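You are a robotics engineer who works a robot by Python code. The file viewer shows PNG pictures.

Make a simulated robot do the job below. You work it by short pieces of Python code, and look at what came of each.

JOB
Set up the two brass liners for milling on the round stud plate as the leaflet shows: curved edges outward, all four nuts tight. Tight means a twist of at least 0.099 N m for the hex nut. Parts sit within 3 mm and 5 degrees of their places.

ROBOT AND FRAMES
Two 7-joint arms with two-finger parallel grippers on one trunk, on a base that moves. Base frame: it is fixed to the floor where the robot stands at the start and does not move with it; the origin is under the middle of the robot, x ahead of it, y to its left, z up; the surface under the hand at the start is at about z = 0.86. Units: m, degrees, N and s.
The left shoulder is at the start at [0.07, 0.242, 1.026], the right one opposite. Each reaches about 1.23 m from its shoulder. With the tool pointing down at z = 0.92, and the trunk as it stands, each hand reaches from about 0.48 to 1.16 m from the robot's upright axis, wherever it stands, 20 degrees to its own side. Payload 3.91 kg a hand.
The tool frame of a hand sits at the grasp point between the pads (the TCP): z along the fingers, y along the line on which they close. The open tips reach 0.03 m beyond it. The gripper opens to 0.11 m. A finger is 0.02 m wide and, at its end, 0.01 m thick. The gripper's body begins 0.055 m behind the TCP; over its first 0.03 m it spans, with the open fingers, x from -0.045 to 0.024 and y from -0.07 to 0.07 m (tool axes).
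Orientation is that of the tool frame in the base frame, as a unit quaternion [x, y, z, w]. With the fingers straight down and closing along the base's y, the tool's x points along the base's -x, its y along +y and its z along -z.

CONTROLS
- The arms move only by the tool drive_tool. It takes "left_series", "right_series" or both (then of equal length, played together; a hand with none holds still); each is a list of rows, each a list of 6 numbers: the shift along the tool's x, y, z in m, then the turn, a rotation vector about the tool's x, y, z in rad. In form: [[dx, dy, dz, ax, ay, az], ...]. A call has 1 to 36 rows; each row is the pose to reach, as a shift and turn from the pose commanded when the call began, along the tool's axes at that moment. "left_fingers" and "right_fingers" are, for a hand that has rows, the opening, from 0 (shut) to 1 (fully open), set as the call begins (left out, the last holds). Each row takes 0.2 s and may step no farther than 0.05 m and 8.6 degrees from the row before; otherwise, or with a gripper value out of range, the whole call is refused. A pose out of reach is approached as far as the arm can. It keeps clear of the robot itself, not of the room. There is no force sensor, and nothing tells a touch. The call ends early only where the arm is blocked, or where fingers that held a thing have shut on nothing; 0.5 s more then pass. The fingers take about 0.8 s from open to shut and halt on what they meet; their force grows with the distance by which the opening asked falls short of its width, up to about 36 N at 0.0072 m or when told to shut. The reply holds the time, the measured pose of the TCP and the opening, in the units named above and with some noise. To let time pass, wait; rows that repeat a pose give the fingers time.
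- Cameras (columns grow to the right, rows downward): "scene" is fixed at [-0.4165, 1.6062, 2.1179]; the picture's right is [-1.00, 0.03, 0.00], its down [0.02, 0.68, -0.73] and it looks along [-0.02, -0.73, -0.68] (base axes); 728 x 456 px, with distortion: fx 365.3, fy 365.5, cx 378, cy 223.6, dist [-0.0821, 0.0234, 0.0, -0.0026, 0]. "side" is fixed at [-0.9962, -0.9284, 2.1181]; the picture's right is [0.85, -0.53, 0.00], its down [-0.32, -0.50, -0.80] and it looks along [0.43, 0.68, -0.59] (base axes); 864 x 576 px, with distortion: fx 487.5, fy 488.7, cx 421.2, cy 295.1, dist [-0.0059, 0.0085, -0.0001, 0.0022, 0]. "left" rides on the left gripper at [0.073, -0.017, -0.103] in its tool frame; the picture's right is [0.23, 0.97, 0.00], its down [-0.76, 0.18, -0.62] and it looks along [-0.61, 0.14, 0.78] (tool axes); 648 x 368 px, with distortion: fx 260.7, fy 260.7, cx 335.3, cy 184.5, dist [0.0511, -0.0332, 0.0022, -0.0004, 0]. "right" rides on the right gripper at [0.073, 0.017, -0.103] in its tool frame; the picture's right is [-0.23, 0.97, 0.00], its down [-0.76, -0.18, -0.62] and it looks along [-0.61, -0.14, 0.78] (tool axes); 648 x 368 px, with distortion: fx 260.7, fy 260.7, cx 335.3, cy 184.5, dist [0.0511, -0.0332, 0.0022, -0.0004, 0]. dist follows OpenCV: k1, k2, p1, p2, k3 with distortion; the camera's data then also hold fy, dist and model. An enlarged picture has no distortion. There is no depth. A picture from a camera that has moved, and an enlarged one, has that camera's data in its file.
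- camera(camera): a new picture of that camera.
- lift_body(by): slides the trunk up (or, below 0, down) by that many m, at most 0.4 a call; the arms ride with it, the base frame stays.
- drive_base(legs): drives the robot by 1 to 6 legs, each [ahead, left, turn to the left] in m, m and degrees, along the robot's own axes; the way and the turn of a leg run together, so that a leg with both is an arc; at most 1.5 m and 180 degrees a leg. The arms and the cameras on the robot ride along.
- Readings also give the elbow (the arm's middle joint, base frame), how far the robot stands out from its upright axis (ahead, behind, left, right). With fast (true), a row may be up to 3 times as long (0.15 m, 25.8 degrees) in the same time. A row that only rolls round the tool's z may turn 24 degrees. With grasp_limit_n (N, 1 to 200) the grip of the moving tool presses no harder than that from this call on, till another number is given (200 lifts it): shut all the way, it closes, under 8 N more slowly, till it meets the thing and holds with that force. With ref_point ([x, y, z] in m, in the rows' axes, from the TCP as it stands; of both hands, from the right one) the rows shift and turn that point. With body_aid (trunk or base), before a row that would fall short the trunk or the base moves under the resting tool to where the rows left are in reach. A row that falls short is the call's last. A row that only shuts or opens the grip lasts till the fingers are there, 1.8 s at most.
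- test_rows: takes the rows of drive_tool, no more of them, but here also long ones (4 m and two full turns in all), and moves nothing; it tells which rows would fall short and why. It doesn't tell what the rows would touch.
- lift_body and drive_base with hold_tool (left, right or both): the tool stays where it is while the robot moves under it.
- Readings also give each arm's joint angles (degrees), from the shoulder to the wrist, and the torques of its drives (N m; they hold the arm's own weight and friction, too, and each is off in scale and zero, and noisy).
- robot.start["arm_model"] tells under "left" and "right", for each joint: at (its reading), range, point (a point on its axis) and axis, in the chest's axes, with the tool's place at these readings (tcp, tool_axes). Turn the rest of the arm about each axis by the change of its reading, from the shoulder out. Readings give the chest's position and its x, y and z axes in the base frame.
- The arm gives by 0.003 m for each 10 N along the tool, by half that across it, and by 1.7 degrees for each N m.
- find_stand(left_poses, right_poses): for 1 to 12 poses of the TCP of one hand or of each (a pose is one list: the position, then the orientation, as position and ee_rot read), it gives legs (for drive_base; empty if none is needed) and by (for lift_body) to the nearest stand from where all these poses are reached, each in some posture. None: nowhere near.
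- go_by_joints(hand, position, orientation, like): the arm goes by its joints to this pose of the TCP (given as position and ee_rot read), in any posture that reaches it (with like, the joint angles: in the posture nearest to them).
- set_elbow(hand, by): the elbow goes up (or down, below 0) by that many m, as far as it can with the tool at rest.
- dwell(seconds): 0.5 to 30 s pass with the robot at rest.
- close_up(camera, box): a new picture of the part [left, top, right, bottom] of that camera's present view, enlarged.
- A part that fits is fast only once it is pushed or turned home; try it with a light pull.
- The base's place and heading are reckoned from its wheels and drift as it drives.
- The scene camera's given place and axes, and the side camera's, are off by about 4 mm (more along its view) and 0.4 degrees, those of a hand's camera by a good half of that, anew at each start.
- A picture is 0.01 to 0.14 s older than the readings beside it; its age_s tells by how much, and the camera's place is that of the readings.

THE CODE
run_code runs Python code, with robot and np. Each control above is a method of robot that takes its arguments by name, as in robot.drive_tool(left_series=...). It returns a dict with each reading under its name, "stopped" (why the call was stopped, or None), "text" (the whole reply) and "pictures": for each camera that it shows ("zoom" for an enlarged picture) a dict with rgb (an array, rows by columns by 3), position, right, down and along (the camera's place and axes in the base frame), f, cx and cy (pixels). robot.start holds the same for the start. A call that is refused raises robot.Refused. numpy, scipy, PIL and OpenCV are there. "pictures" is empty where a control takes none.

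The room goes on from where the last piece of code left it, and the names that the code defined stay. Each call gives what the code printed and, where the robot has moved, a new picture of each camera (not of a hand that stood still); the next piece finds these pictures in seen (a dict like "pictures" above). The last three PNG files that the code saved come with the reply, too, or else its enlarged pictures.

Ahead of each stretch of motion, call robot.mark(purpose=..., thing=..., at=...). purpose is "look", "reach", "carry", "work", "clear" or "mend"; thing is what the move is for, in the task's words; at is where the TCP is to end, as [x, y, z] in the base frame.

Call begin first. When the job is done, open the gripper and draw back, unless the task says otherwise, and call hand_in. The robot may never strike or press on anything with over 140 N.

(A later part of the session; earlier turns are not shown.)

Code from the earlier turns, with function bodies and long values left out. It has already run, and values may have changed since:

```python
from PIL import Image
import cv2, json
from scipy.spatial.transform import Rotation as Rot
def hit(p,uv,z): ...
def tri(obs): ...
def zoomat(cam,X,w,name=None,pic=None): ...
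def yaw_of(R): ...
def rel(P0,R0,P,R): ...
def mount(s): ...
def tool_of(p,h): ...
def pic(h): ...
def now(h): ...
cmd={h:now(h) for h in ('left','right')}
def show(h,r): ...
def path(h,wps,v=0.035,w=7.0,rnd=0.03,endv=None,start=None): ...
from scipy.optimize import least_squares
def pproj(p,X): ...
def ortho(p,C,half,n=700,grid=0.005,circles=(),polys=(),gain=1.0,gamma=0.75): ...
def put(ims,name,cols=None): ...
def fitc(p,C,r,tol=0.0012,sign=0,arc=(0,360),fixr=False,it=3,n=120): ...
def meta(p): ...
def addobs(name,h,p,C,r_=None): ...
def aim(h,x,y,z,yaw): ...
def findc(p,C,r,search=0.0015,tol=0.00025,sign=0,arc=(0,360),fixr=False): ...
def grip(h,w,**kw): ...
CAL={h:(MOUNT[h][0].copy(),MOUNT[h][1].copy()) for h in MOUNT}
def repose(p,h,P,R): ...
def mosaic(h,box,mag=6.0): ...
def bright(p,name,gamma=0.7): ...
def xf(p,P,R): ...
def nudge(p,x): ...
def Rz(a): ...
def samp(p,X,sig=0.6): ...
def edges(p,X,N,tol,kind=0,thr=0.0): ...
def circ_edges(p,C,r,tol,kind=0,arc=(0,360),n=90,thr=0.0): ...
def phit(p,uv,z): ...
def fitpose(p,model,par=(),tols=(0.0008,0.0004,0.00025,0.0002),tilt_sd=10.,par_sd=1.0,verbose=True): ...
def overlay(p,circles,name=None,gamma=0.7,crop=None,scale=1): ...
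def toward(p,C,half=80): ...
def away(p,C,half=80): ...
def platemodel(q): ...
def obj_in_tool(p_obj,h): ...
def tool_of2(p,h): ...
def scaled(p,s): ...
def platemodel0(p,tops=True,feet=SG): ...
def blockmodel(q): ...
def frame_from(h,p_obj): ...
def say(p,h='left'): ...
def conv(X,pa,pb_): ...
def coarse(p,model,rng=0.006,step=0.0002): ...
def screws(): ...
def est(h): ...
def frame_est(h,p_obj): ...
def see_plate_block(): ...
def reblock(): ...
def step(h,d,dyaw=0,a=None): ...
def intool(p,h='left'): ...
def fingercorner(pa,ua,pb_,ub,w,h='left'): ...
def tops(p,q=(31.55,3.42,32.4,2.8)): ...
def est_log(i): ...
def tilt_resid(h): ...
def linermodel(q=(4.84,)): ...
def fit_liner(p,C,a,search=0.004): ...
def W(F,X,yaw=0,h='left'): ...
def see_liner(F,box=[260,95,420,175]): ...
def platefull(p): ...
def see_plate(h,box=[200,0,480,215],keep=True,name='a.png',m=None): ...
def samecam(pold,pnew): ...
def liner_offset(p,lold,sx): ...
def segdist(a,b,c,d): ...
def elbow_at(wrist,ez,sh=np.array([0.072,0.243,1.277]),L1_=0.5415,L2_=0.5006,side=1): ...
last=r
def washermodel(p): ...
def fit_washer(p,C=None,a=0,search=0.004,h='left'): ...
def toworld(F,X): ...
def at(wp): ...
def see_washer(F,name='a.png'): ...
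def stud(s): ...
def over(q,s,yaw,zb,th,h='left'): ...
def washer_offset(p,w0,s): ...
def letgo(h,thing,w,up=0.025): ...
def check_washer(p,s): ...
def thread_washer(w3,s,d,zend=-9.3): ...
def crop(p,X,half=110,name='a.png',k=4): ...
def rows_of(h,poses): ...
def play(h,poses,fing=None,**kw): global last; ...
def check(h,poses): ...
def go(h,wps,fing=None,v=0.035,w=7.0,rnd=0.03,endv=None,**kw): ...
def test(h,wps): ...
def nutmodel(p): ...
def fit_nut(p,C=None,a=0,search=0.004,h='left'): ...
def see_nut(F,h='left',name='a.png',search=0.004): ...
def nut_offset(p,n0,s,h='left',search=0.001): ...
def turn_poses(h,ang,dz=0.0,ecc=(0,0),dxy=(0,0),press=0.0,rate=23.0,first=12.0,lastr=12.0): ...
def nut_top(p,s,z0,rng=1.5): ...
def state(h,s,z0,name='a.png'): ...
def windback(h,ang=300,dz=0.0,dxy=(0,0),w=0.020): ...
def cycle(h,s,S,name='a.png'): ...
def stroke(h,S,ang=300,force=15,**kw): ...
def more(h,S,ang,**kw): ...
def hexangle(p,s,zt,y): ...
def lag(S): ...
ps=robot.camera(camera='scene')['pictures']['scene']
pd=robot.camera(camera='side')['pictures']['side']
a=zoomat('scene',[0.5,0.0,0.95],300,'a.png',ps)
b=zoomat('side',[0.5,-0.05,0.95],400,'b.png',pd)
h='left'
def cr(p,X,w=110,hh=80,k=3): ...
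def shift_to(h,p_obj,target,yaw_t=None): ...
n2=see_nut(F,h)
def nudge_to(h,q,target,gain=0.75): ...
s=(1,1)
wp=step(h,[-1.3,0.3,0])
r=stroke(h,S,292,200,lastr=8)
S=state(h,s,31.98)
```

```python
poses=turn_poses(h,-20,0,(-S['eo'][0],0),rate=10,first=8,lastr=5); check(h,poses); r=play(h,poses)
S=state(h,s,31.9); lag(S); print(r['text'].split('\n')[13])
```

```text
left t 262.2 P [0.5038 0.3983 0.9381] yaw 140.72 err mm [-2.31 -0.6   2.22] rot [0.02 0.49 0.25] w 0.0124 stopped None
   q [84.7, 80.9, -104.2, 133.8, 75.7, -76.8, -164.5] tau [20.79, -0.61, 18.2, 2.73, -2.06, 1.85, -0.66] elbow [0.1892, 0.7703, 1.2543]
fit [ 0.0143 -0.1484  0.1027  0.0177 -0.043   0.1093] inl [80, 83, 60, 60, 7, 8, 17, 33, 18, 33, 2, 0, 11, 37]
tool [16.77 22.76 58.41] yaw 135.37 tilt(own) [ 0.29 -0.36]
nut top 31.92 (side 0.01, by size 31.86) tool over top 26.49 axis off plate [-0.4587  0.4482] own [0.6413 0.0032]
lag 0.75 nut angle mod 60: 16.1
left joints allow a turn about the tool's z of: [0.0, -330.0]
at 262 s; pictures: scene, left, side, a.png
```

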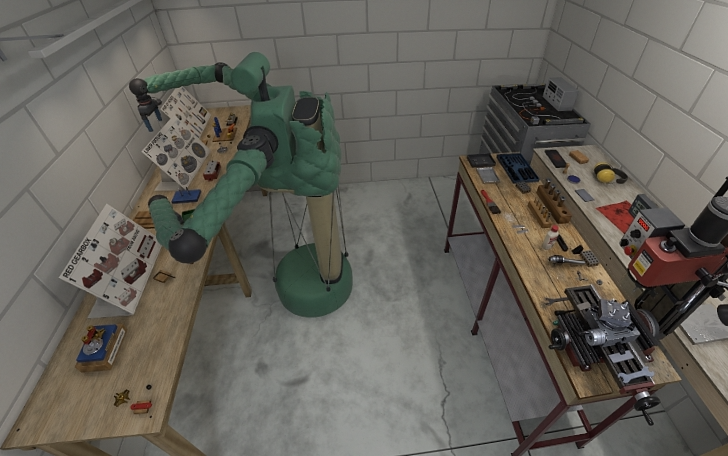

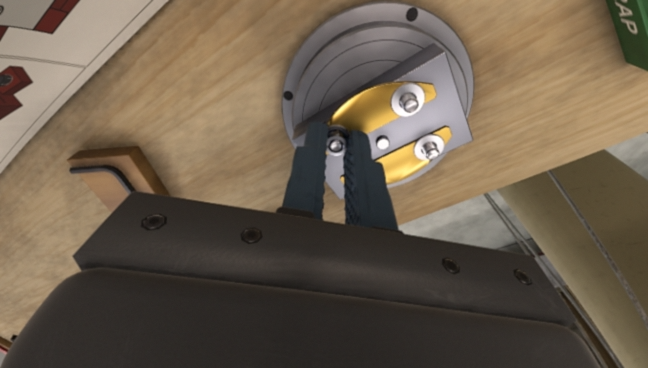

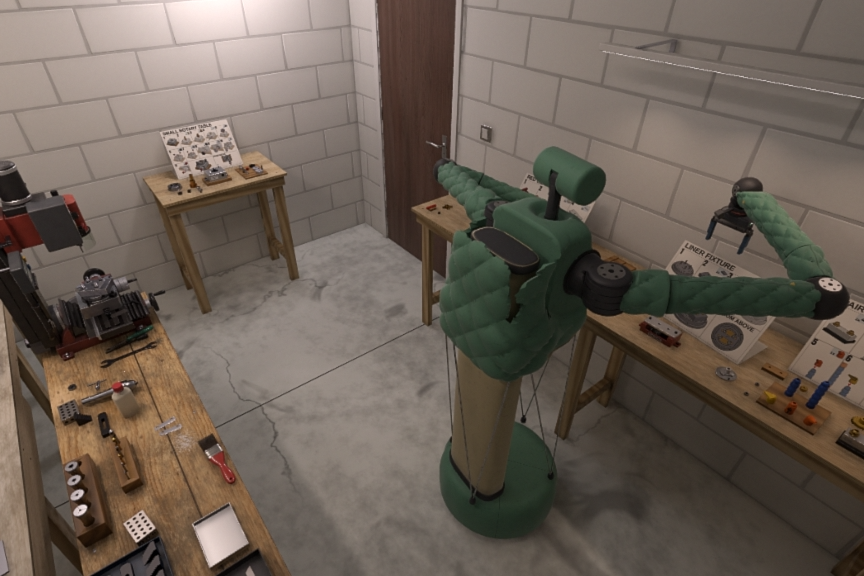

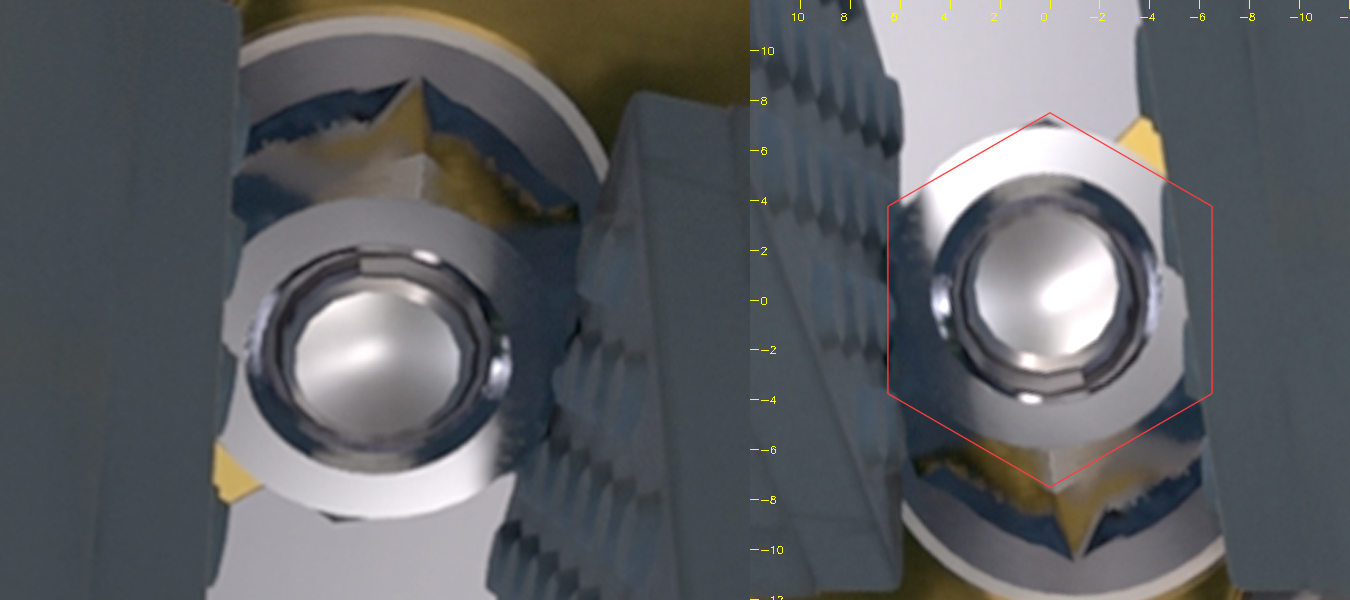

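```python
poses=turn_poses(h,-5,0,(-S['eo'][0],0))[-1:]; check(h,poses); r=play(h,poses)
S=state(h,s,31.9); lag(S)
```

```text
left t 262.8 P [0.5048 0.3991 0.9394] yaw 135.83 err mm [-1.32  0.21  3.53] rot [0.05 0.51 0.36] w 0.0122 stopped None
   q [84.6, 81.0, -104.1, 133.8, 75.7, -76.7, -169.4] tau [20.92, -0.14, 18.81, 2.64, -2.1, 1.53, -0.63] elbow [0.1889, 0.771, 1.2534]
fit [-0.2252 -0.0371 -0.5396 -0.0738 -0.0874  0.0653] inl [67, 89, 60, 42, 3, 4, 17, 31, 17, 35, 3, 3, 13, 38]
tool [16.91 22.72 58.4 ] yaw 130.49 tilt(own) [ 0.34 -0.25]
nut top 31.92 (side 0.00, by size 31.91) tool over top 26.47 axis off plate [-0.3072  0.3752] own [ 0.4848 -0.01  ]
lag 2.5 nut angle mod 60: 13.0
at 263 s; pictures: scene, left, side, a.png
```

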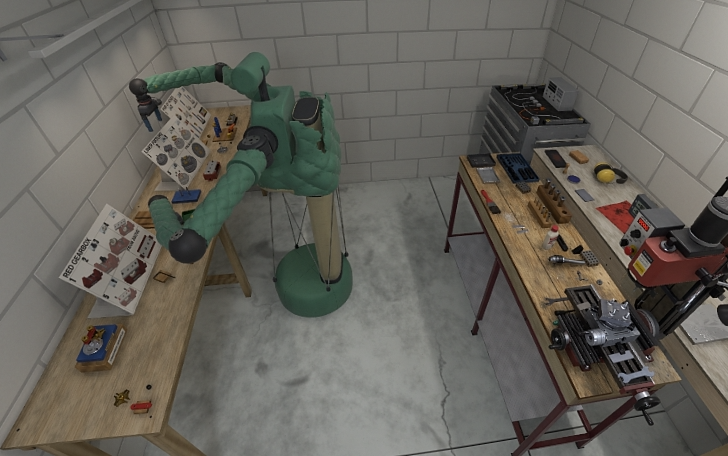

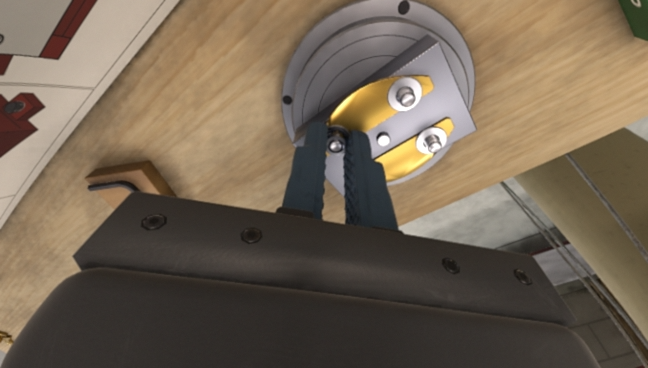

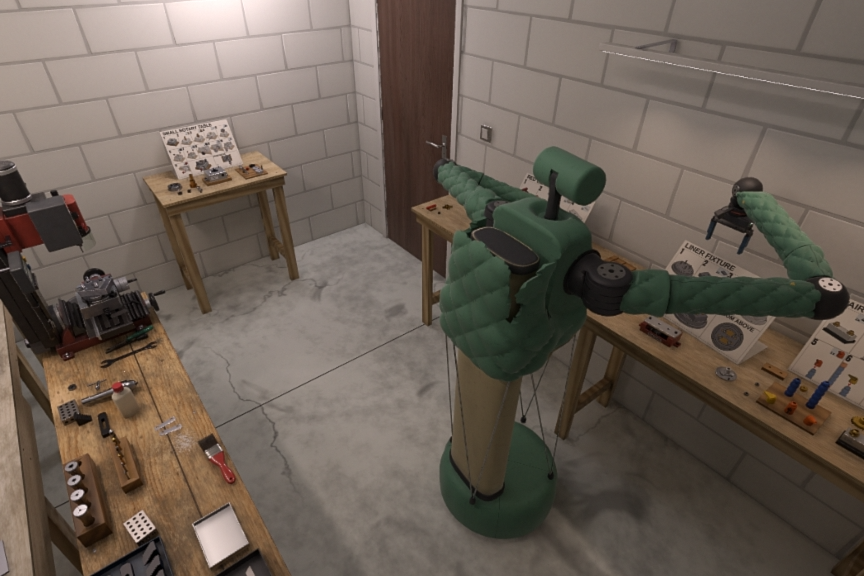

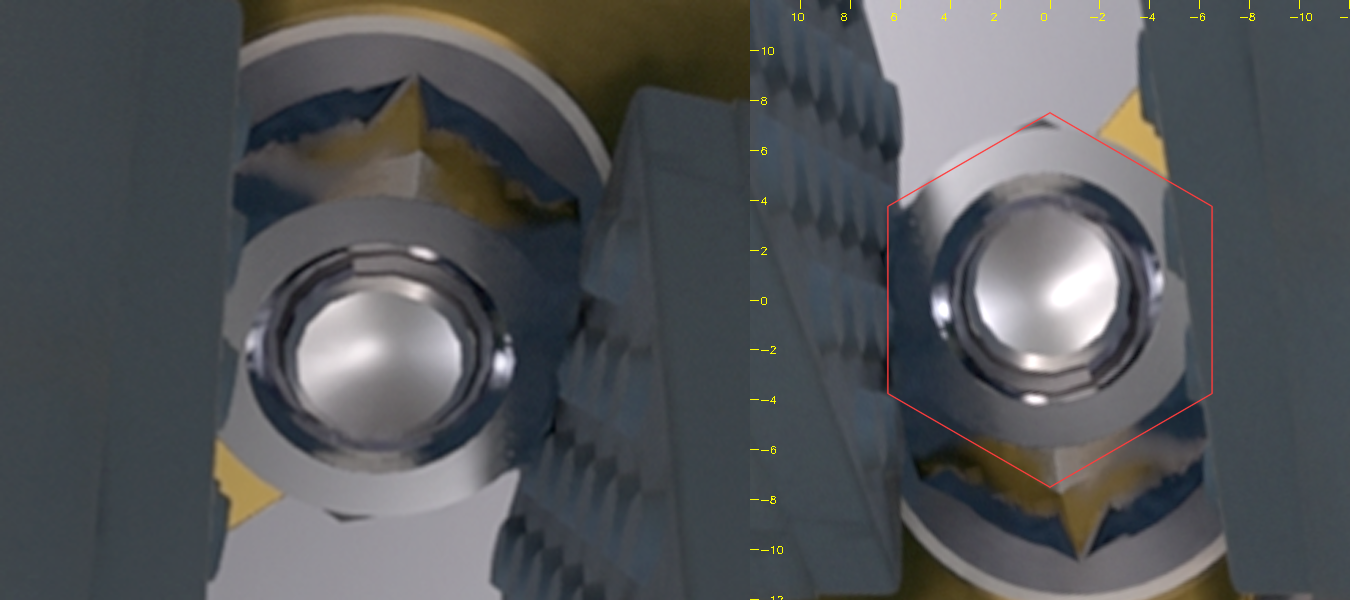

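```python
za=zoomat('scene',[0.57,-0.6,0.90],122,'a.png',ps); zb=zoomat('side',[0.57,-0.6,0.90],144,'b.png',pd)
for p_,nm in ((za,'a.png'),(zb,'b.png')):
    Image.fromarray(cv2.resize((255*(p_['rgb']/255.)**0.75).astype('uint8'),None,fx=1.8,fy=1.8,interpolation=cv2.INTER_CUBIC)).save(nm)
print(za['rgb'].shape,zb['rgb'].shape)
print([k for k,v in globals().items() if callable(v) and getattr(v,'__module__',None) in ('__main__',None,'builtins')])
```

```text
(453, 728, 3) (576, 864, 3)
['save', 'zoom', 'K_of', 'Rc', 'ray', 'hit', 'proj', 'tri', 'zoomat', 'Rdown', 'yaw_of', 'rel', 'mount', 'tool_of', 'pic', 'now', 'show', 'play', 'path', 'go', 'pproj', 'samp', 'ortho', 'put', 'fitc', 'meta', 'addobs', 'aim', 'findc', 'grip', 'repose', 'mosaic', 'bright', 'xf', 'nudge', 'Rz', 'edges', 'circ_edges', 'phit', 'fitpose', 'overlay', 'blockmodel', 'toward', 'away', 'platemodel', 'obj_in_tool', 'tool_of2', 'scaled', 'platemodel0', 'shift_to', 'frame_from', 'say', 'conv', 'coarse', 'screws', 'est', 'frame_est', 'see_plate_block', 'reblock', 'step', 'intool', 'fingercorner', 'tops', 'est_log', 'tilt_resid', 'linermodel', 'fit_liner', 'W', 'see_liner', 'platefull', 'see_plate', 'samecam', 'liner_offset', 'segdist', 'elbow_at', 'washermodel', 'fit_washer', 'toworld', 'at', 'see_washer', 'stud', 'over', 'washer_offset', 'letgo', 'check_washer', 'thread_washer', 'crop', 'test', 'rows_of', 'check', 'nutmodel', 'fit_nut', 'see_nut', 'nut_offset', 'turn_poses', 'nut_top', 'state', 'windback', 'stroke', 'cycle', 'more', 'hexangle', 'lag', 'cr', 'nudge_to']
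at 263 s; pictures: a.png, b.png
```

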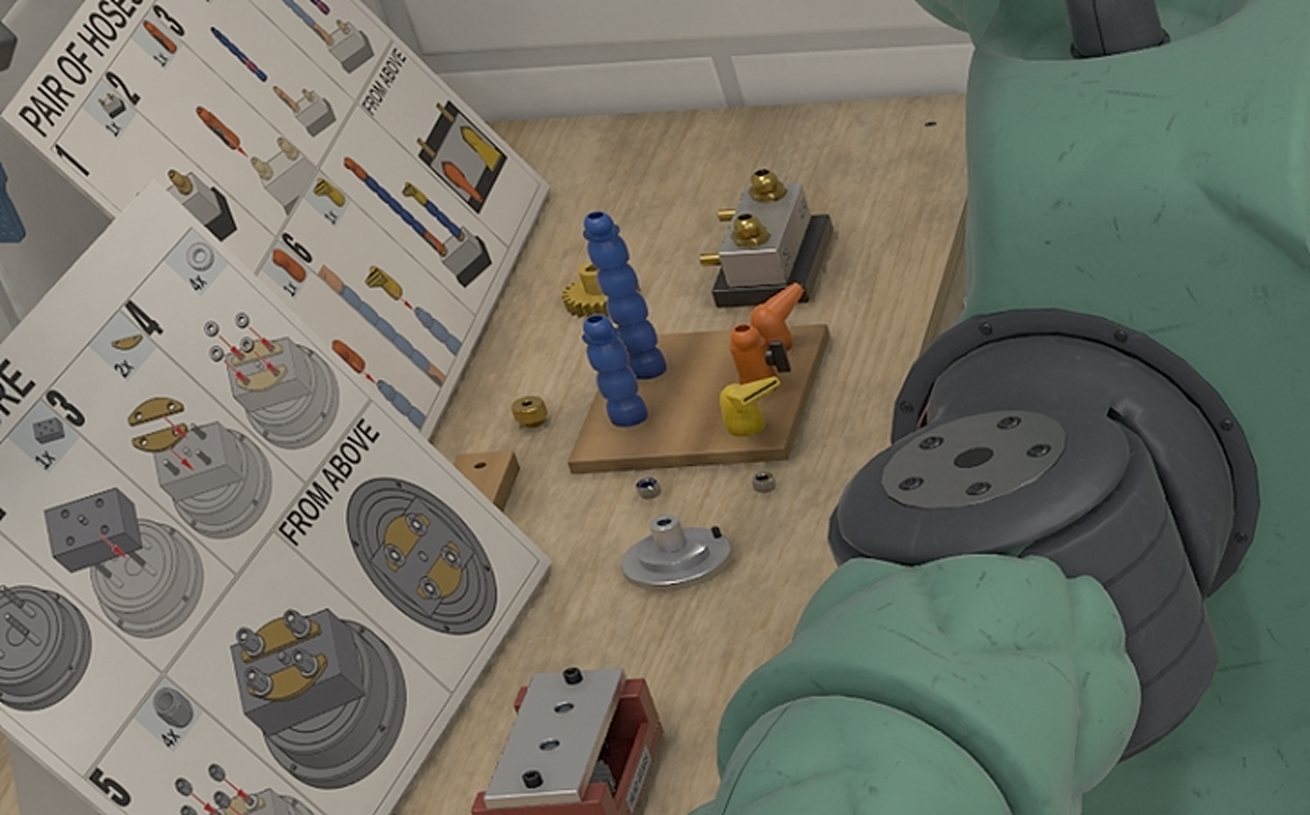

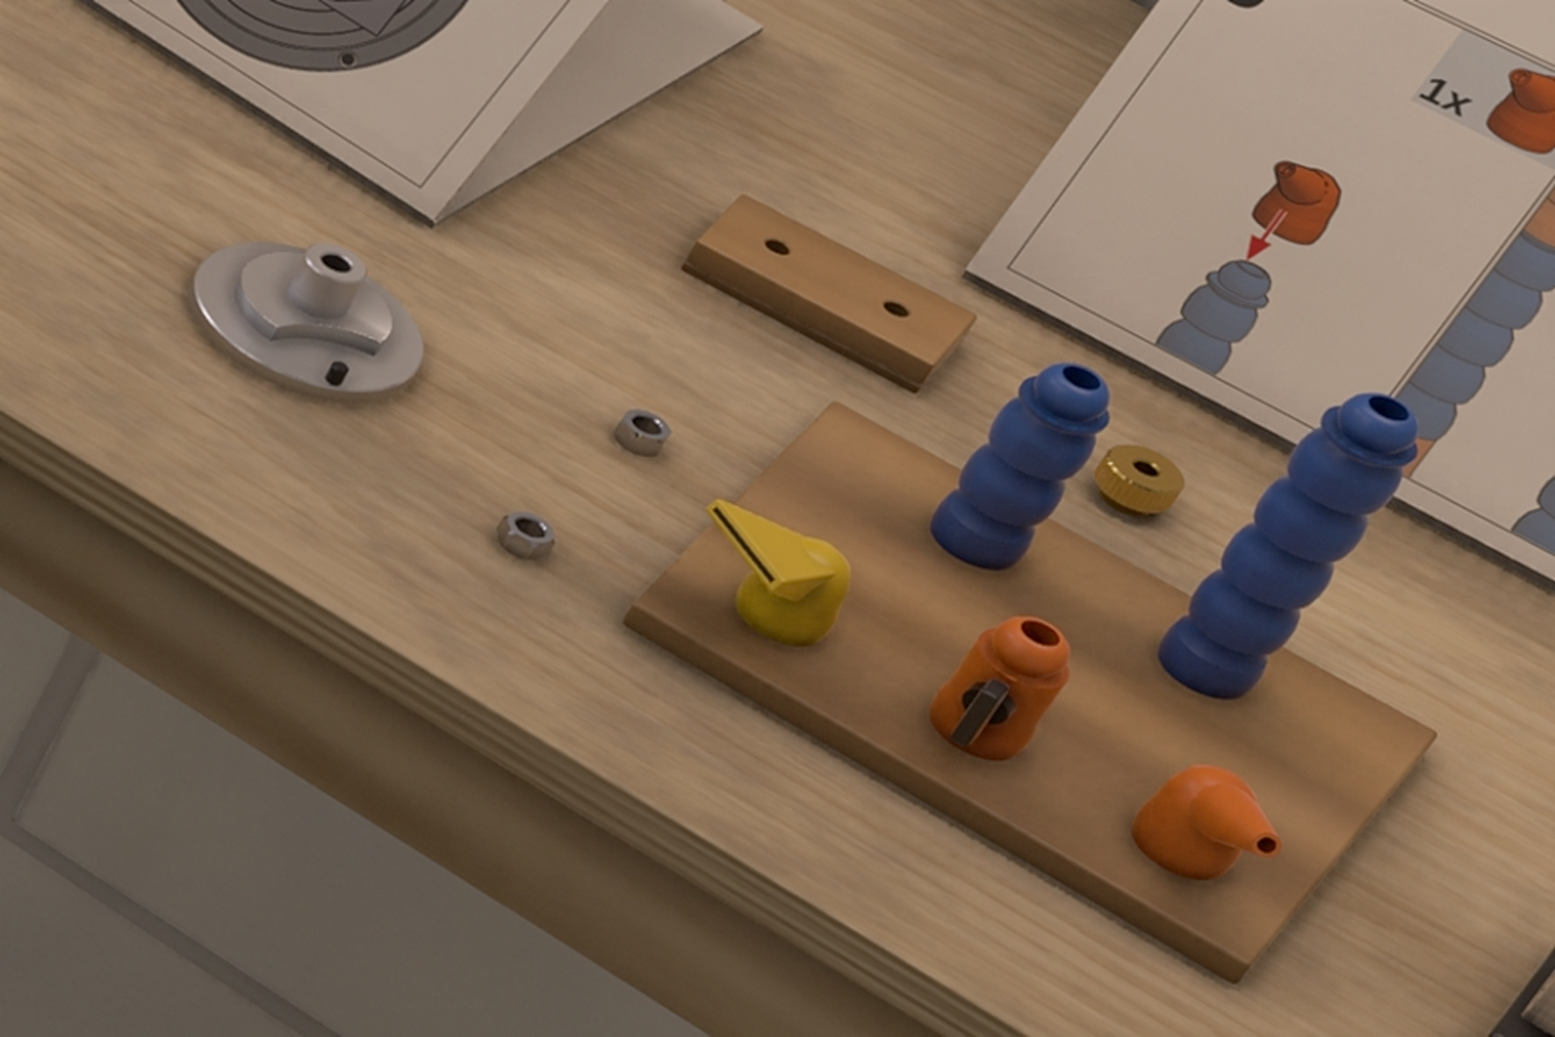

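```python
pts={'C':((648,483),(646,423)),'D':((764,478),(529,526)),'hose1':((595,319),(1080,376)),'hose2':((596,215),(1386,407)),'orange':((741,329),(1040,631)),'yel1':((741,399),(716,505)),'yel2':((779,381),(776,590)),'disc':((664,521),(336,262)),'bc1':((569,462),(835,402)),'bc2':((787,451),(632,607)),'leaf':((550,566),(434,221)),'gnut':((528,404),(1146,467))}
for k_,(u,v) in pts.items():
    u=np.array(u)/1.8; v=np.array(v)/1.8
    print(k_,tri([(za,u),(zb,v)]),hit(za,u,0.8657),hit(zb,v,0.8657))
# nut B check of fixed cameras (picture from before)
print(pproj(a,np.array([0.5651,-0.0973,0.8655])),pproj(b,np.array([0.5651,-0.0973,0.8655])))
put([ortho(a,[0.5651,-0.0973,0.8655],0.025,500,0.005),ortho(b,[0.5651,-0.0973,0.8655],0.025,500,0.005)],'a.png')
for p_ in (za,zb):
    for k_ in ('position','right','down','along'): p_[k_]=np.array(p_[k_])
Cs=hit(zb,np.array(pts['C'][1])/1.8,0.8657); Ds=hit(zb,np.array(pts['D'][1])/1.8,0.8657)
put([ortho(zb,Cs,0.02,600,0.005),ortho(zb,Ds,0.02,600,0.005)],'b.png')
```

```text
C (array([ 0.5803, -0.5528,  0.8851]), array([0.0084, 0.0084])) [ 0.5854 -0.5742  0.8657] [ 0.6189 -0.5462  0.8657]
D (array([ 0.5072, -0.5572,  0.8848]), array([0.0084, 0.0084])) [ 0.5113 -0.5783  0.8657] [ 0.544  -0.5509  0.8657]
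hose1 (array([ 0.6153, -0.6336,  0.9585]), array([0.0078, 0.0078])) [ 0.687  -0.7989  0.8657] [ 0.7586 -0.6095  0.8657]
hose2 (array([ 0.6206, -0.6968,  0.9992]), array([0.0073, 0.0073])) [ 0.7336 -0.957   0.8657] [ 0.8276 -0.6689  0.8657]
orange (array([ 0.5399, -0.6723,  0.9293]), array([0.0075, 0.0075])) [ 0.5813 -0.7814  0.8657] [ 0.635  -0.6585  0.8657]
yel1 (array([ 0.5206, -0.5932,  0.921 ]), array([0.0072, 0.0072])) [ 0.5547 -0.6832  0.8657] [ 0.6026 -0.5773  0.8657]
yel2 (array([ 0.5041, -0.6204,  0.9189]), array([0.0074, 0.0074])) [ 0.5356 -0.7072  0.8657] [ 0.583  -0.6064  0.8657]
disc (array([ 0.5392, -0.4681,  0.9064]), array([0.008, 0.008])) [ 0.5612 -0.526   0.8657] [ 0.6041 -0.4515  0.8657]
bc1 (array([ 0.6387, -0.5798,  0.8859]), array([0.0084, 0.0084])) [ 0.6452 -0.6028  0.8657] [ 0.6796 -0.5735  0.8657]
bc2 (array([ 0.5018, -0.592 ,  0.8846]), array([0.0086, 0.0086])) [ 0.5054 -0.6128  0.8657] [ 0.5383 -0.5864  0.8657]
leaf (array([ 0.6181, -0.4641,  0.8789]), array([0.0091, 0.0091])) [ 0.6177 -0.4732  0.8657] [ 0.6503 -0.4579  0.8657]
gnut (array([ 0.6846, -0.6473,  0.8914]), array([0.0086, 0.0086])) [ 0.6963 -0.6807  0.8657] [ 0.7346 -0.6411  0.8657]
[376.2525 235.2231] [466.2277 325.4555]
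at 263 s; pictures: a.png, b.png
```

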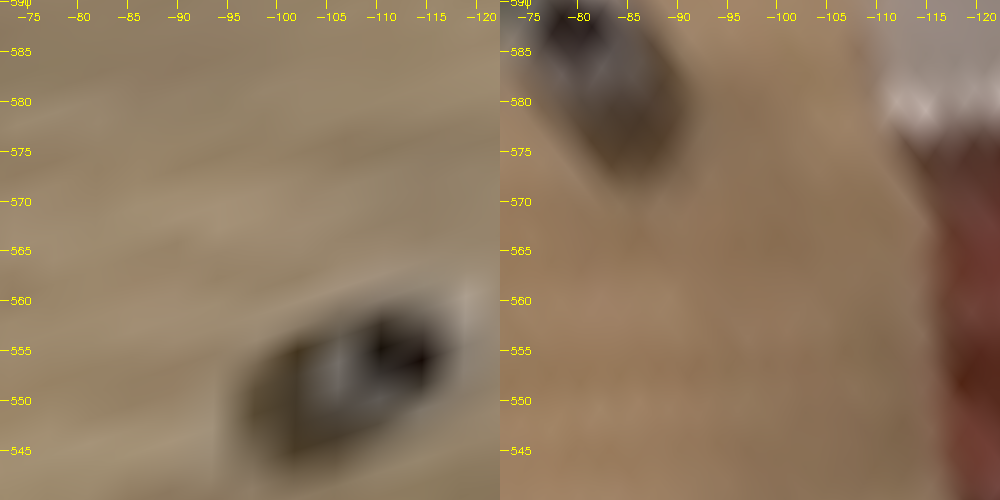

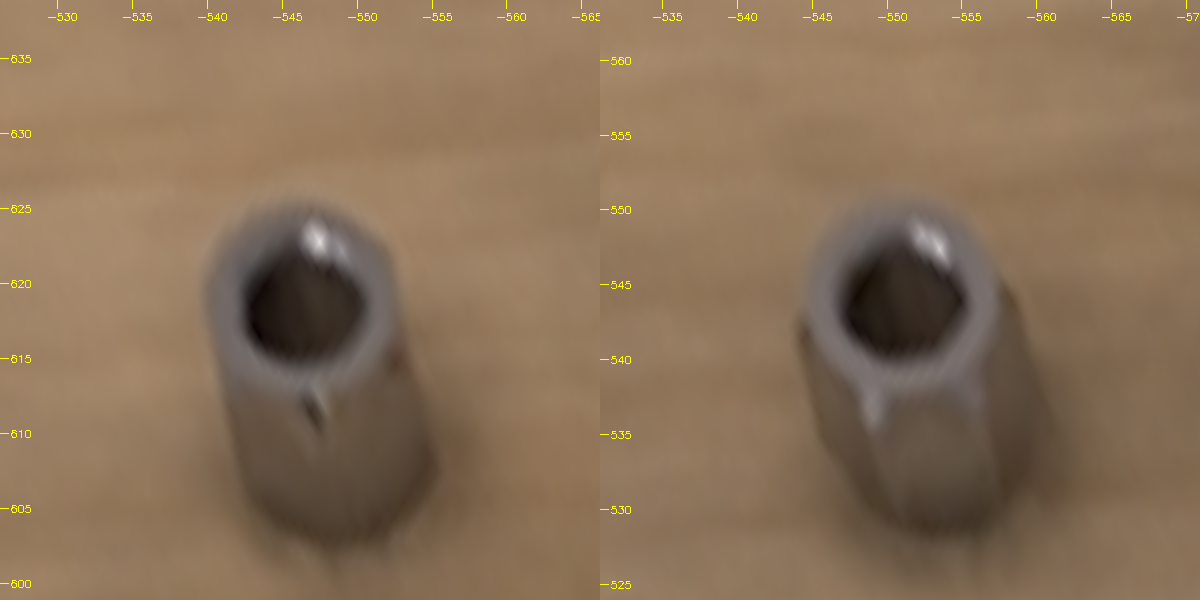

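```python
XB=np.array([0.5651,-0.0973,0.8655])
def fixcam(p,Xseen):
    o=np.array(p['position']); u=(Xseen-o); v=(XB-o); u/=np.linalg.norm(u); v/=np.linalg.norm(v); R=Rot.from_rotvec(np.cross(u,v)); q=dict(p)
    for k_ in ('right','down','along'): q[k_]=R.apply(p[k_])
    return q
fa=fixcam(za,np.array([0.5547,-0.1125,0.8655])); fb=fixcam(zb,np.array([0.5885,-0.080,0.8655]))
for k_,(u,v) in pts.items():
    u=np.array(u)/1.8; v=np.array(v)/1.8
    print(k_,tri([(fa,u),(fb,v)]),hit(fa,u,0.8657)[:2],hit(fb,v,0.8657)[:2])
```

```text
C (array([ 0.5985, -0.5575,  0.8642]), array([0.0001, 0.0001])) [ 0.5972 -0.5548] [ 0.5969 -0.5579]
D (array([ 0.5247, -0.5619,  0.8642]), array([0.0002, 0.0002])) [ 0.5233 -0.559 ] [ 0.5232 -0.5623]
hose1 (array([ 0.6345, -0.6388,  0.9382]), array([0.0001, 0.0001])) [ 0.6993 -0.777 ] [ 0.7344 -0.621 ]
hose2 (array([ 0.6404, -0.7025,  0.9791]), array([0.0004, 0.0004])) [ 0.7462 -0.9332] [ 0.8025 -0.68  ]
orange (array([ 0.5587, -0.678 ,  0.9086]), array([0.0004, 0.0004])) [ 0.5938 -0.7598] [ 0.6132 -0.6691]
yel1 (array([ 0.5384, -0.5981,  0.9007]), array([0.0009, 0.0009])) [ 0.5669 -0.6628] [ 0.581  -0.5887]
yel2 (array([ 0.522 , -0.6255,  0.8985]), array([0.0006, 0.0006])) [ 0.548  -0.6865] [ 0.5618 -0.6174]
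disc (array([ 0.5563, -0.4719,  0.8864]), array([0.0003, 0.0003])) [ 0.5729 -0.5071] [ 0.5819 -0.4643]
bc1 (array([ 0.658 , -0.5849,  0.8647]), array([0.0001, 0.0001])) [ 0.657 -0.583] [ 0.6567 -0.5851]
bc2 (array([ 0.5194, -0.5971,  0.8638]), array([0.0004, 0.0004])) [ 0.5176 -0.5932] [ 0.5178 -0.5975]
leaf (array([ 0.6362, -0.468 ,  0.8581]), array([0.0006, 0.0006])) [ 0.6291 -0.4548] [ 0.6274 -0.4707]
gnut (array([ 0.705 , -0.6532,  0.8698]), array([0.0003, 0.0003])) [ 0.7082 -0.66  ] [ 0.711  -0.6522]
at 263 s; pictures: none, as the robot has not moved
```

```python
rA=mosaic('right',[175,115,283,176]); rB=mosaic('right',[400,70,508,131]); wR0=0.110
put([cv2.resize((255*(x['rgb']/255.)**0.7).astype('uint8'),None,fx=1,fy=1) for x in (rA,rB)],'a.png')
Pl=cmd['left'][0]; yl=yaw_of(cmd['left'][1]); print(Pl,yl)
wl=[(Pl[0],Pl[1],0.975,yl),(0.47,0.48,1.04,yl+15),(0.40,0.68,1.08,yl+45)]
print(test('left',wl))
FC=(np.array([0.598,-0.5575,0.8655]),-55.0)
wr=[(0.66,-0.36,1.15,-22),(0.592,-0.54,1.03,-53),W(FC,[0,0,110],0,'right'),W(FC,[0,0,50],0,'right')]
print(test('right',wr)); print(len(path('right',wr,0.04,7.5,0.04)),len(path('left',wl,0.04,7.5,0.04)))
```

```text
[0.5061 0.3989 0.9359] 135.46727900999431
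every row is in reach
every row is in reach
16 12
at 263 s; pictures: scene, side, a.png
```

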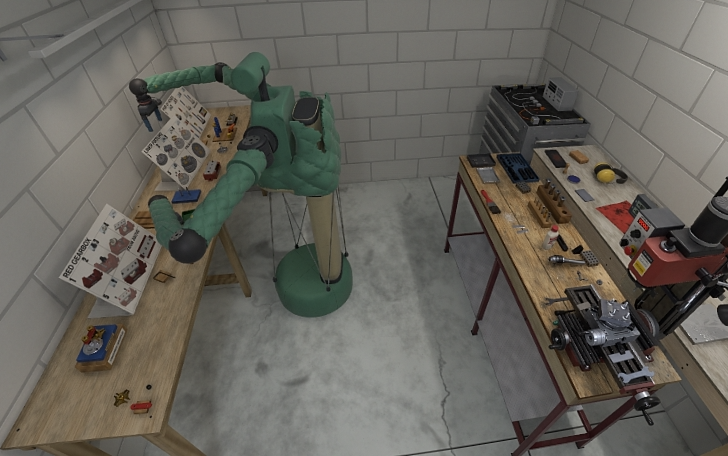

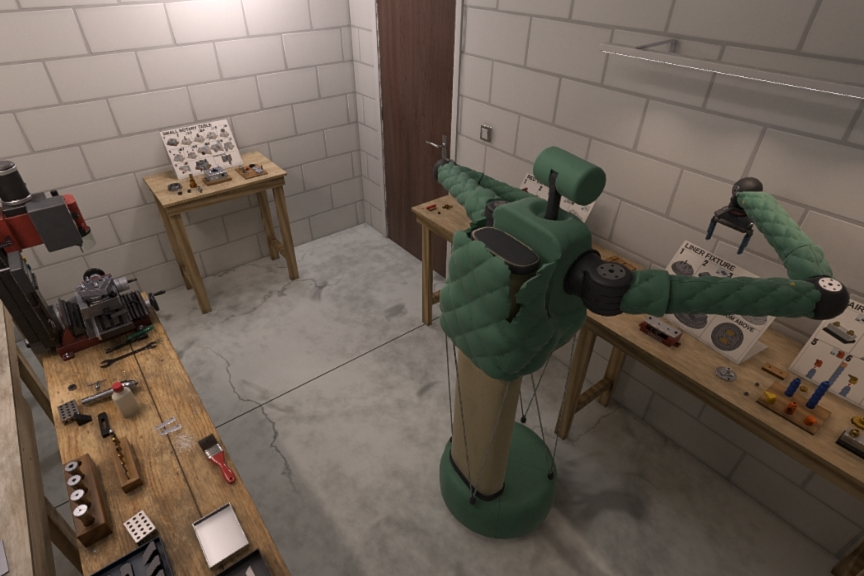

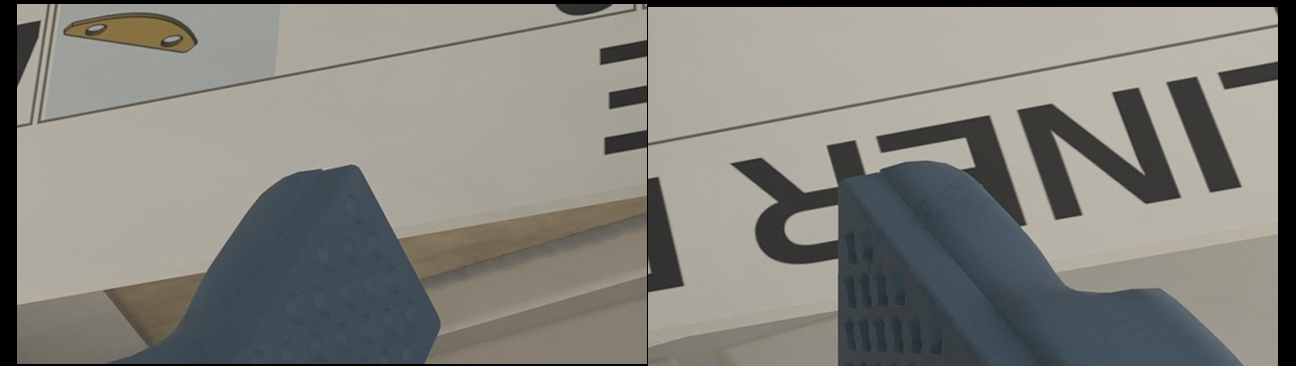

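```python
h='left'; P,R=cmd[h]
wl=[(Pl[0],Pl[1],0.985,yl),(0.47,0.48,1.04,yl+20),(0.40,0.68,1.08,yl+60)]
robot.mark(purpose='clear',thing='second hex nut',at=at(wl[-1]))
poses=[(P,R)]+path(h,wl,0.04,7.5,0.025,0.01); check(h,poses); play(h,poses,0.022)
h='right'; F=FC
robot.mark(purpose='reach',thing='third hex nut',at=at(W(F,[0,0,26.5],0,h)))
go(h,wr,fing=0.024,v=0.04,w=7.5,rnd=0.04)
m1=mosaic(h,[285,85,393,185]); E1=est(h); wR1=last['right_width']
q=xf(repose(m1,h,*E1),F[0],Rz(F[1]))
put([cv2.resize(overlay(q,nutmodel(q)),(648,600)),ortho(q,[0,0,-0.0008],0.018,600,0.002,gain=1.3)],'a.png')
```

```text
left t 266.3 P [0.3977 0.6794 1.0813] yaw -164.34 err mm [-2.31 -0.6   1.29] rot [-0.23 -0.05  0.2 ] w 0.0223 stopped None
   q [95.2, 112.7, -93.7, 125.9, 89.0, -91.6, -151.0] tau [-0.25, -6.21, 18.62, 2.02, -0.49, 0.49, -0.53] elbow [-0.1009, 0.7555, 1.257]
right t 270.7 P [ 0.6003 -0.5589  0.9183] yaw -54.70 err mm [ 2.25 -1.4   2.78] rot [-0.06 -0.02  0.3 ] w 0.0236 stopped None
   q [76.9, 83.3, -94.8, 113.1, -98.7, 74.2, -94.0] tau [26.02, 12.12, 7.97, 2.66, 0.36, 0.1, -0.39] elbow [0.1657, -0.7734, 1.2516]
at 271 s; pictures: scene, right, left, side, a.png
```

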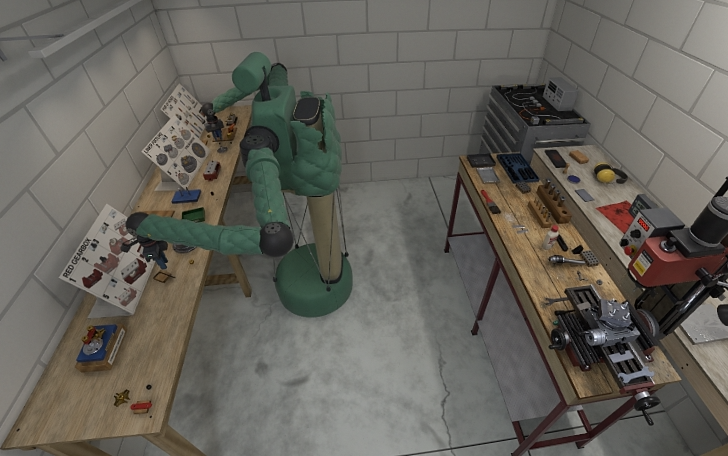

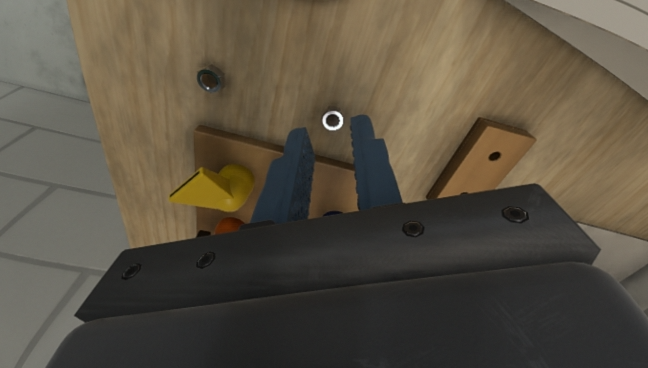

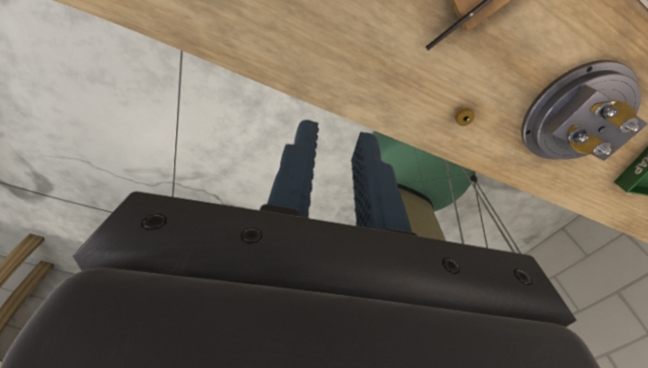

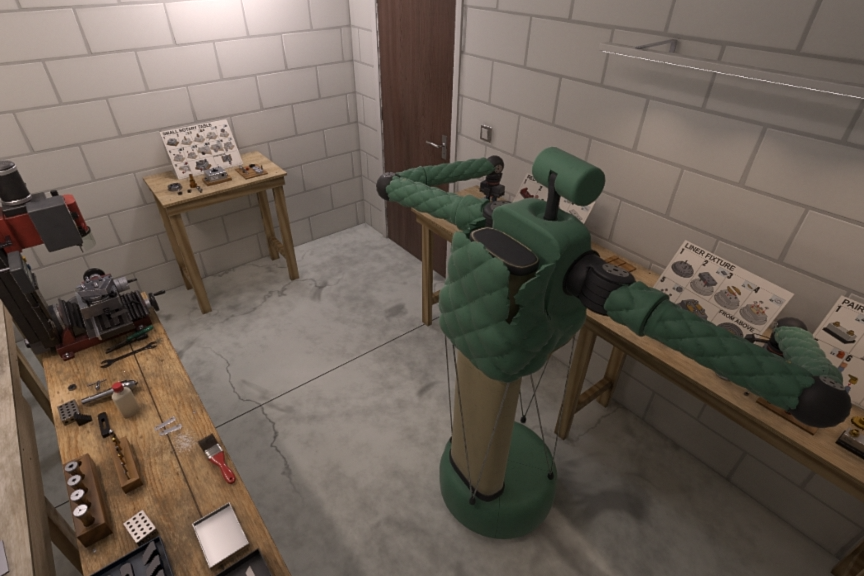

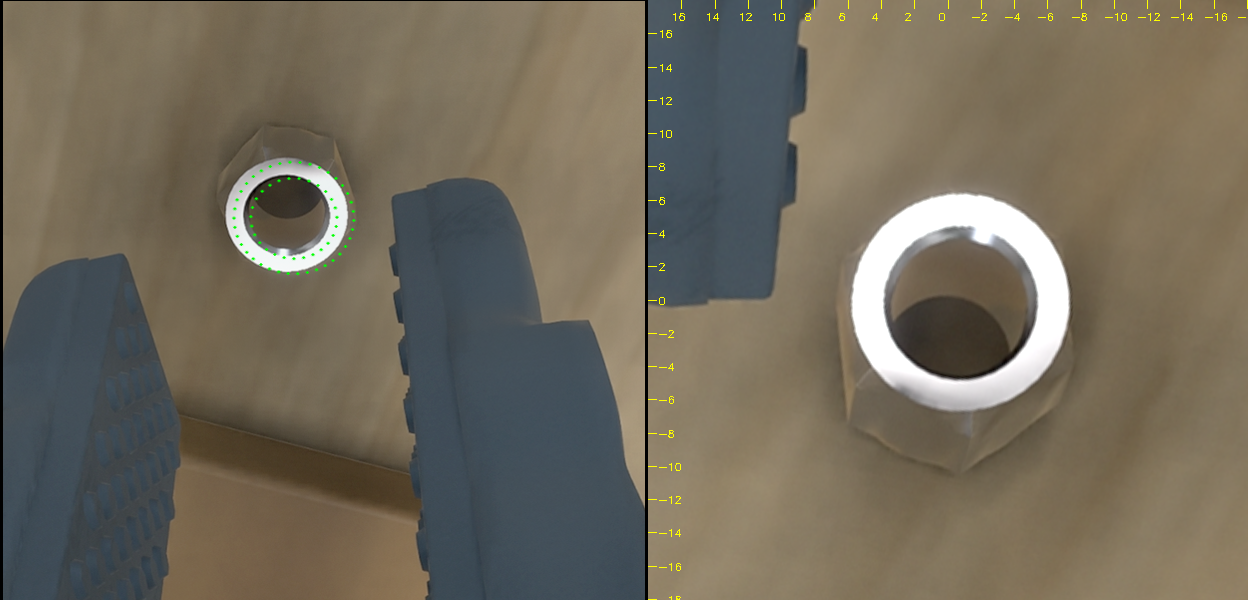

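```python
def patch(p,uv,k=8,hw=18):
    u,v=int(round(uv[0])),int(round(uv[1])); im=cv2.resize((255*(p['rgb'][v-hw:v+hw+1,u-hw:u+hw+1]/255.)**0.6).astype('uint8'),None,fx=k,fy=k,interpolation=cv2.INTER_CUBIC)
    c=(int((uv[0]-u+hw+.5)*k),int((uv[1]-v+hw+.5)*k)); cv2.drawMarker(im,c,(255,0,0),cv2.MARKER_CROSS,12,1); return im
obsR=[(rA,(357,164),-1,0.110),(rB,(191,180),1,0.110),(m1,(125,253),-1,0.0238),(m1,(392,195),1,0.0238)]
obsL=[(n2,(258/1.1111,183/1.1111),-1,0.0226),(n2,(535/1.1111,243/1.1111),1,0.0226)]
put([patch(o[0],o[1]) for o in obsR+obsL],'b.png',3)
for o in obsL: X=phit(intool(o[0],'left'),o[1],0.0324); print('L',X*1e3-[0,o[2]*o[3]*500,0])
for o in obsR: X=phit(intool(o[0],'right'),o[1],0.0324); print('R',X*1e3-[0,o[2]*o[3]*500,0])
print('far L',phit(intool(n2,'left'),(472/1.1111,433/1.1111),0.0324)*1e3,'far R',phit(intool(m1,'right'),(180,413),0.0324)*1e3,phit(intool(rA,'right'),(441,324),0.0324)*1e3)
n1=fit_nut(repose(m1,h,*E1),*F,0.004,h); print(frame_est(h,n1))
hexa=lambda a0:[[(0.0075*np.cos(a),0.0075*np.sin(a)) for a in np.radians(a0+np.arange(0,360,60))]]
put([ortho(n1,[0,0,-0.0008],0.012,600,0.002,polys=hexa(0),gain=1.3),ortho(n1,[0,0,-0.0072],0.012,600,0.002,polys=hexa(0),gain=1.3)],'a.png')
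```

```text
L [ 9.7776 -0.6789 32.4   ]
L [ 9.8112  0.7755 32.4   ]
R [12.595  -3.2957 32.4   ]
R [12.0092 -0.2129 32.4   ]
R [12.2881 -2.65   32.4   ]
R [12.2266 -0.8544 32.4   ]
far L [-10.0763  11.9744  32.4   ] far R [ -5.833  -14.3724  32.4   ] [ -7.0103 -58.5236  32.4   ]
fit [ 0.7458 -0.148  -1.8345  0.0001 -0.0003 -0.0001] inl [119, 99]
tool [ 4.26  1.13 50.76] yaw 0.19 tilt(own) [-0.08 -0.01]
(array([ 0.5969, -0.5567,  0.8673]), np.float64(-54.9999263923328))
at 271 s; pictures: b.png, a.png
```

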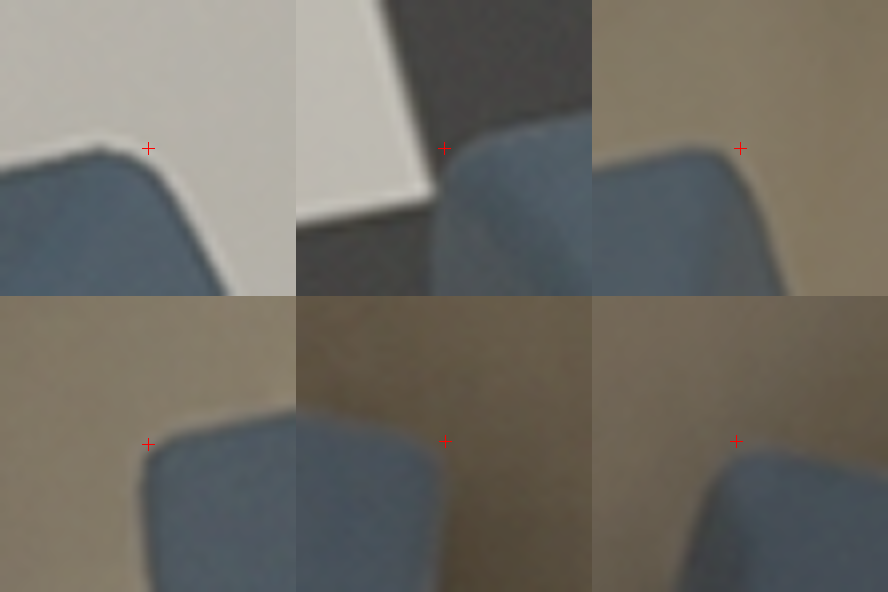

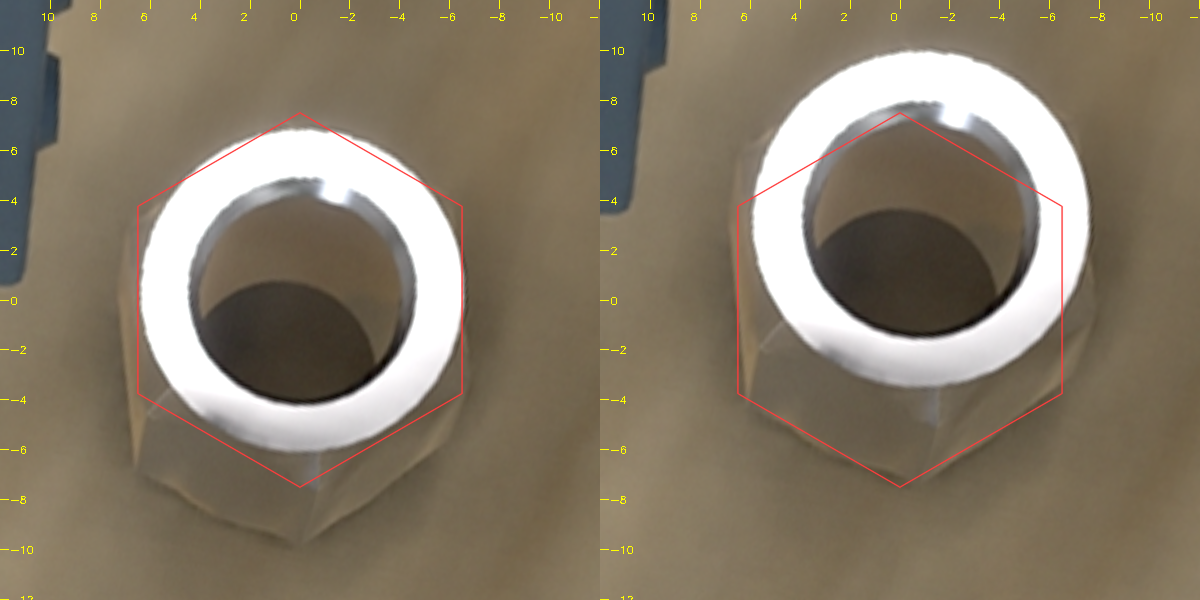

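```python
CAL0R=(CAL['right'][0].copy(),CAL['right'][1].copy())
def setcal(x): CAL['right']=(CAL0R[0]+np.array(x[:3])*1e-3,Rot.from_rotvec(x[3:6],degrees=True).as_matrix()@CAL0R[1])
def resR(x,r0=np.zeros(3),sd=np.array([0.25,0.25,0.25])):
    setcal(x); out=[]
    for p_,uv,sg,w_ in obsR:
        w_=w_+(x[6]*1e-3 if w_<0.1 else x[7]*1e-3)
        out+=list((pproj(intool(p_,'right'),np.array([0.0098,sg*(w_/2+0.00073),0.0324]))-uv)/0.8)
    return np.r_[out,x[:3]/2.5,(x[3:6]-r0)/sd,x[6:]/0.2]
sol=least_squares(resR,np.zeros(8)); print(sol.x,sol.fun[:8]); setcal(sol.x)
F=(FC[0],-48.5)
n1=fit_nut(repose(m1,h,*E1),*F,0.005,h); F=frame_est(h,n1); print(F)
put([ortho(n1,[0,0,-0.0008],0.012,600,0.002,polys=hexa(0),gain=1.3),ortho(n1,[0,0,-0.0072],0.012,600,0.002,polys=hexa(0),gain=1.3)],'a.png')
mD=mosaic(h,[155,48,263,109]); qD=xf(repose(mD,h,*E1),np.array([0.524,-0.562,0.8657]),Rz(-79))
put([ortho(qD,[0,0,0],0.014,600,0.002,polys=hexa(0),gain=1.3)],'b.png')
```

```text
[-3.1281  1.2257  1.9709  0.0086 -0.0522 -0.2726 -0.0237  0.03  ] [ 0.2668  0.4736  0.0389  0.0349 -0.2636 -0.6107 -0.0114  0.1268]
fit [ 0.0047  0.0396  0.032   0.     -0.0003 -0.    ] inl [119, 99]
tool [ 0.88 -0.52 52.62] yaw -6.31 tilt(own) [-0.08 -0.01]
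(array([ 0.6   , -0.5585,  0.8655]), np.float64(-48.49997008159748))
at 271 s; pictures: a.png, b.png
```

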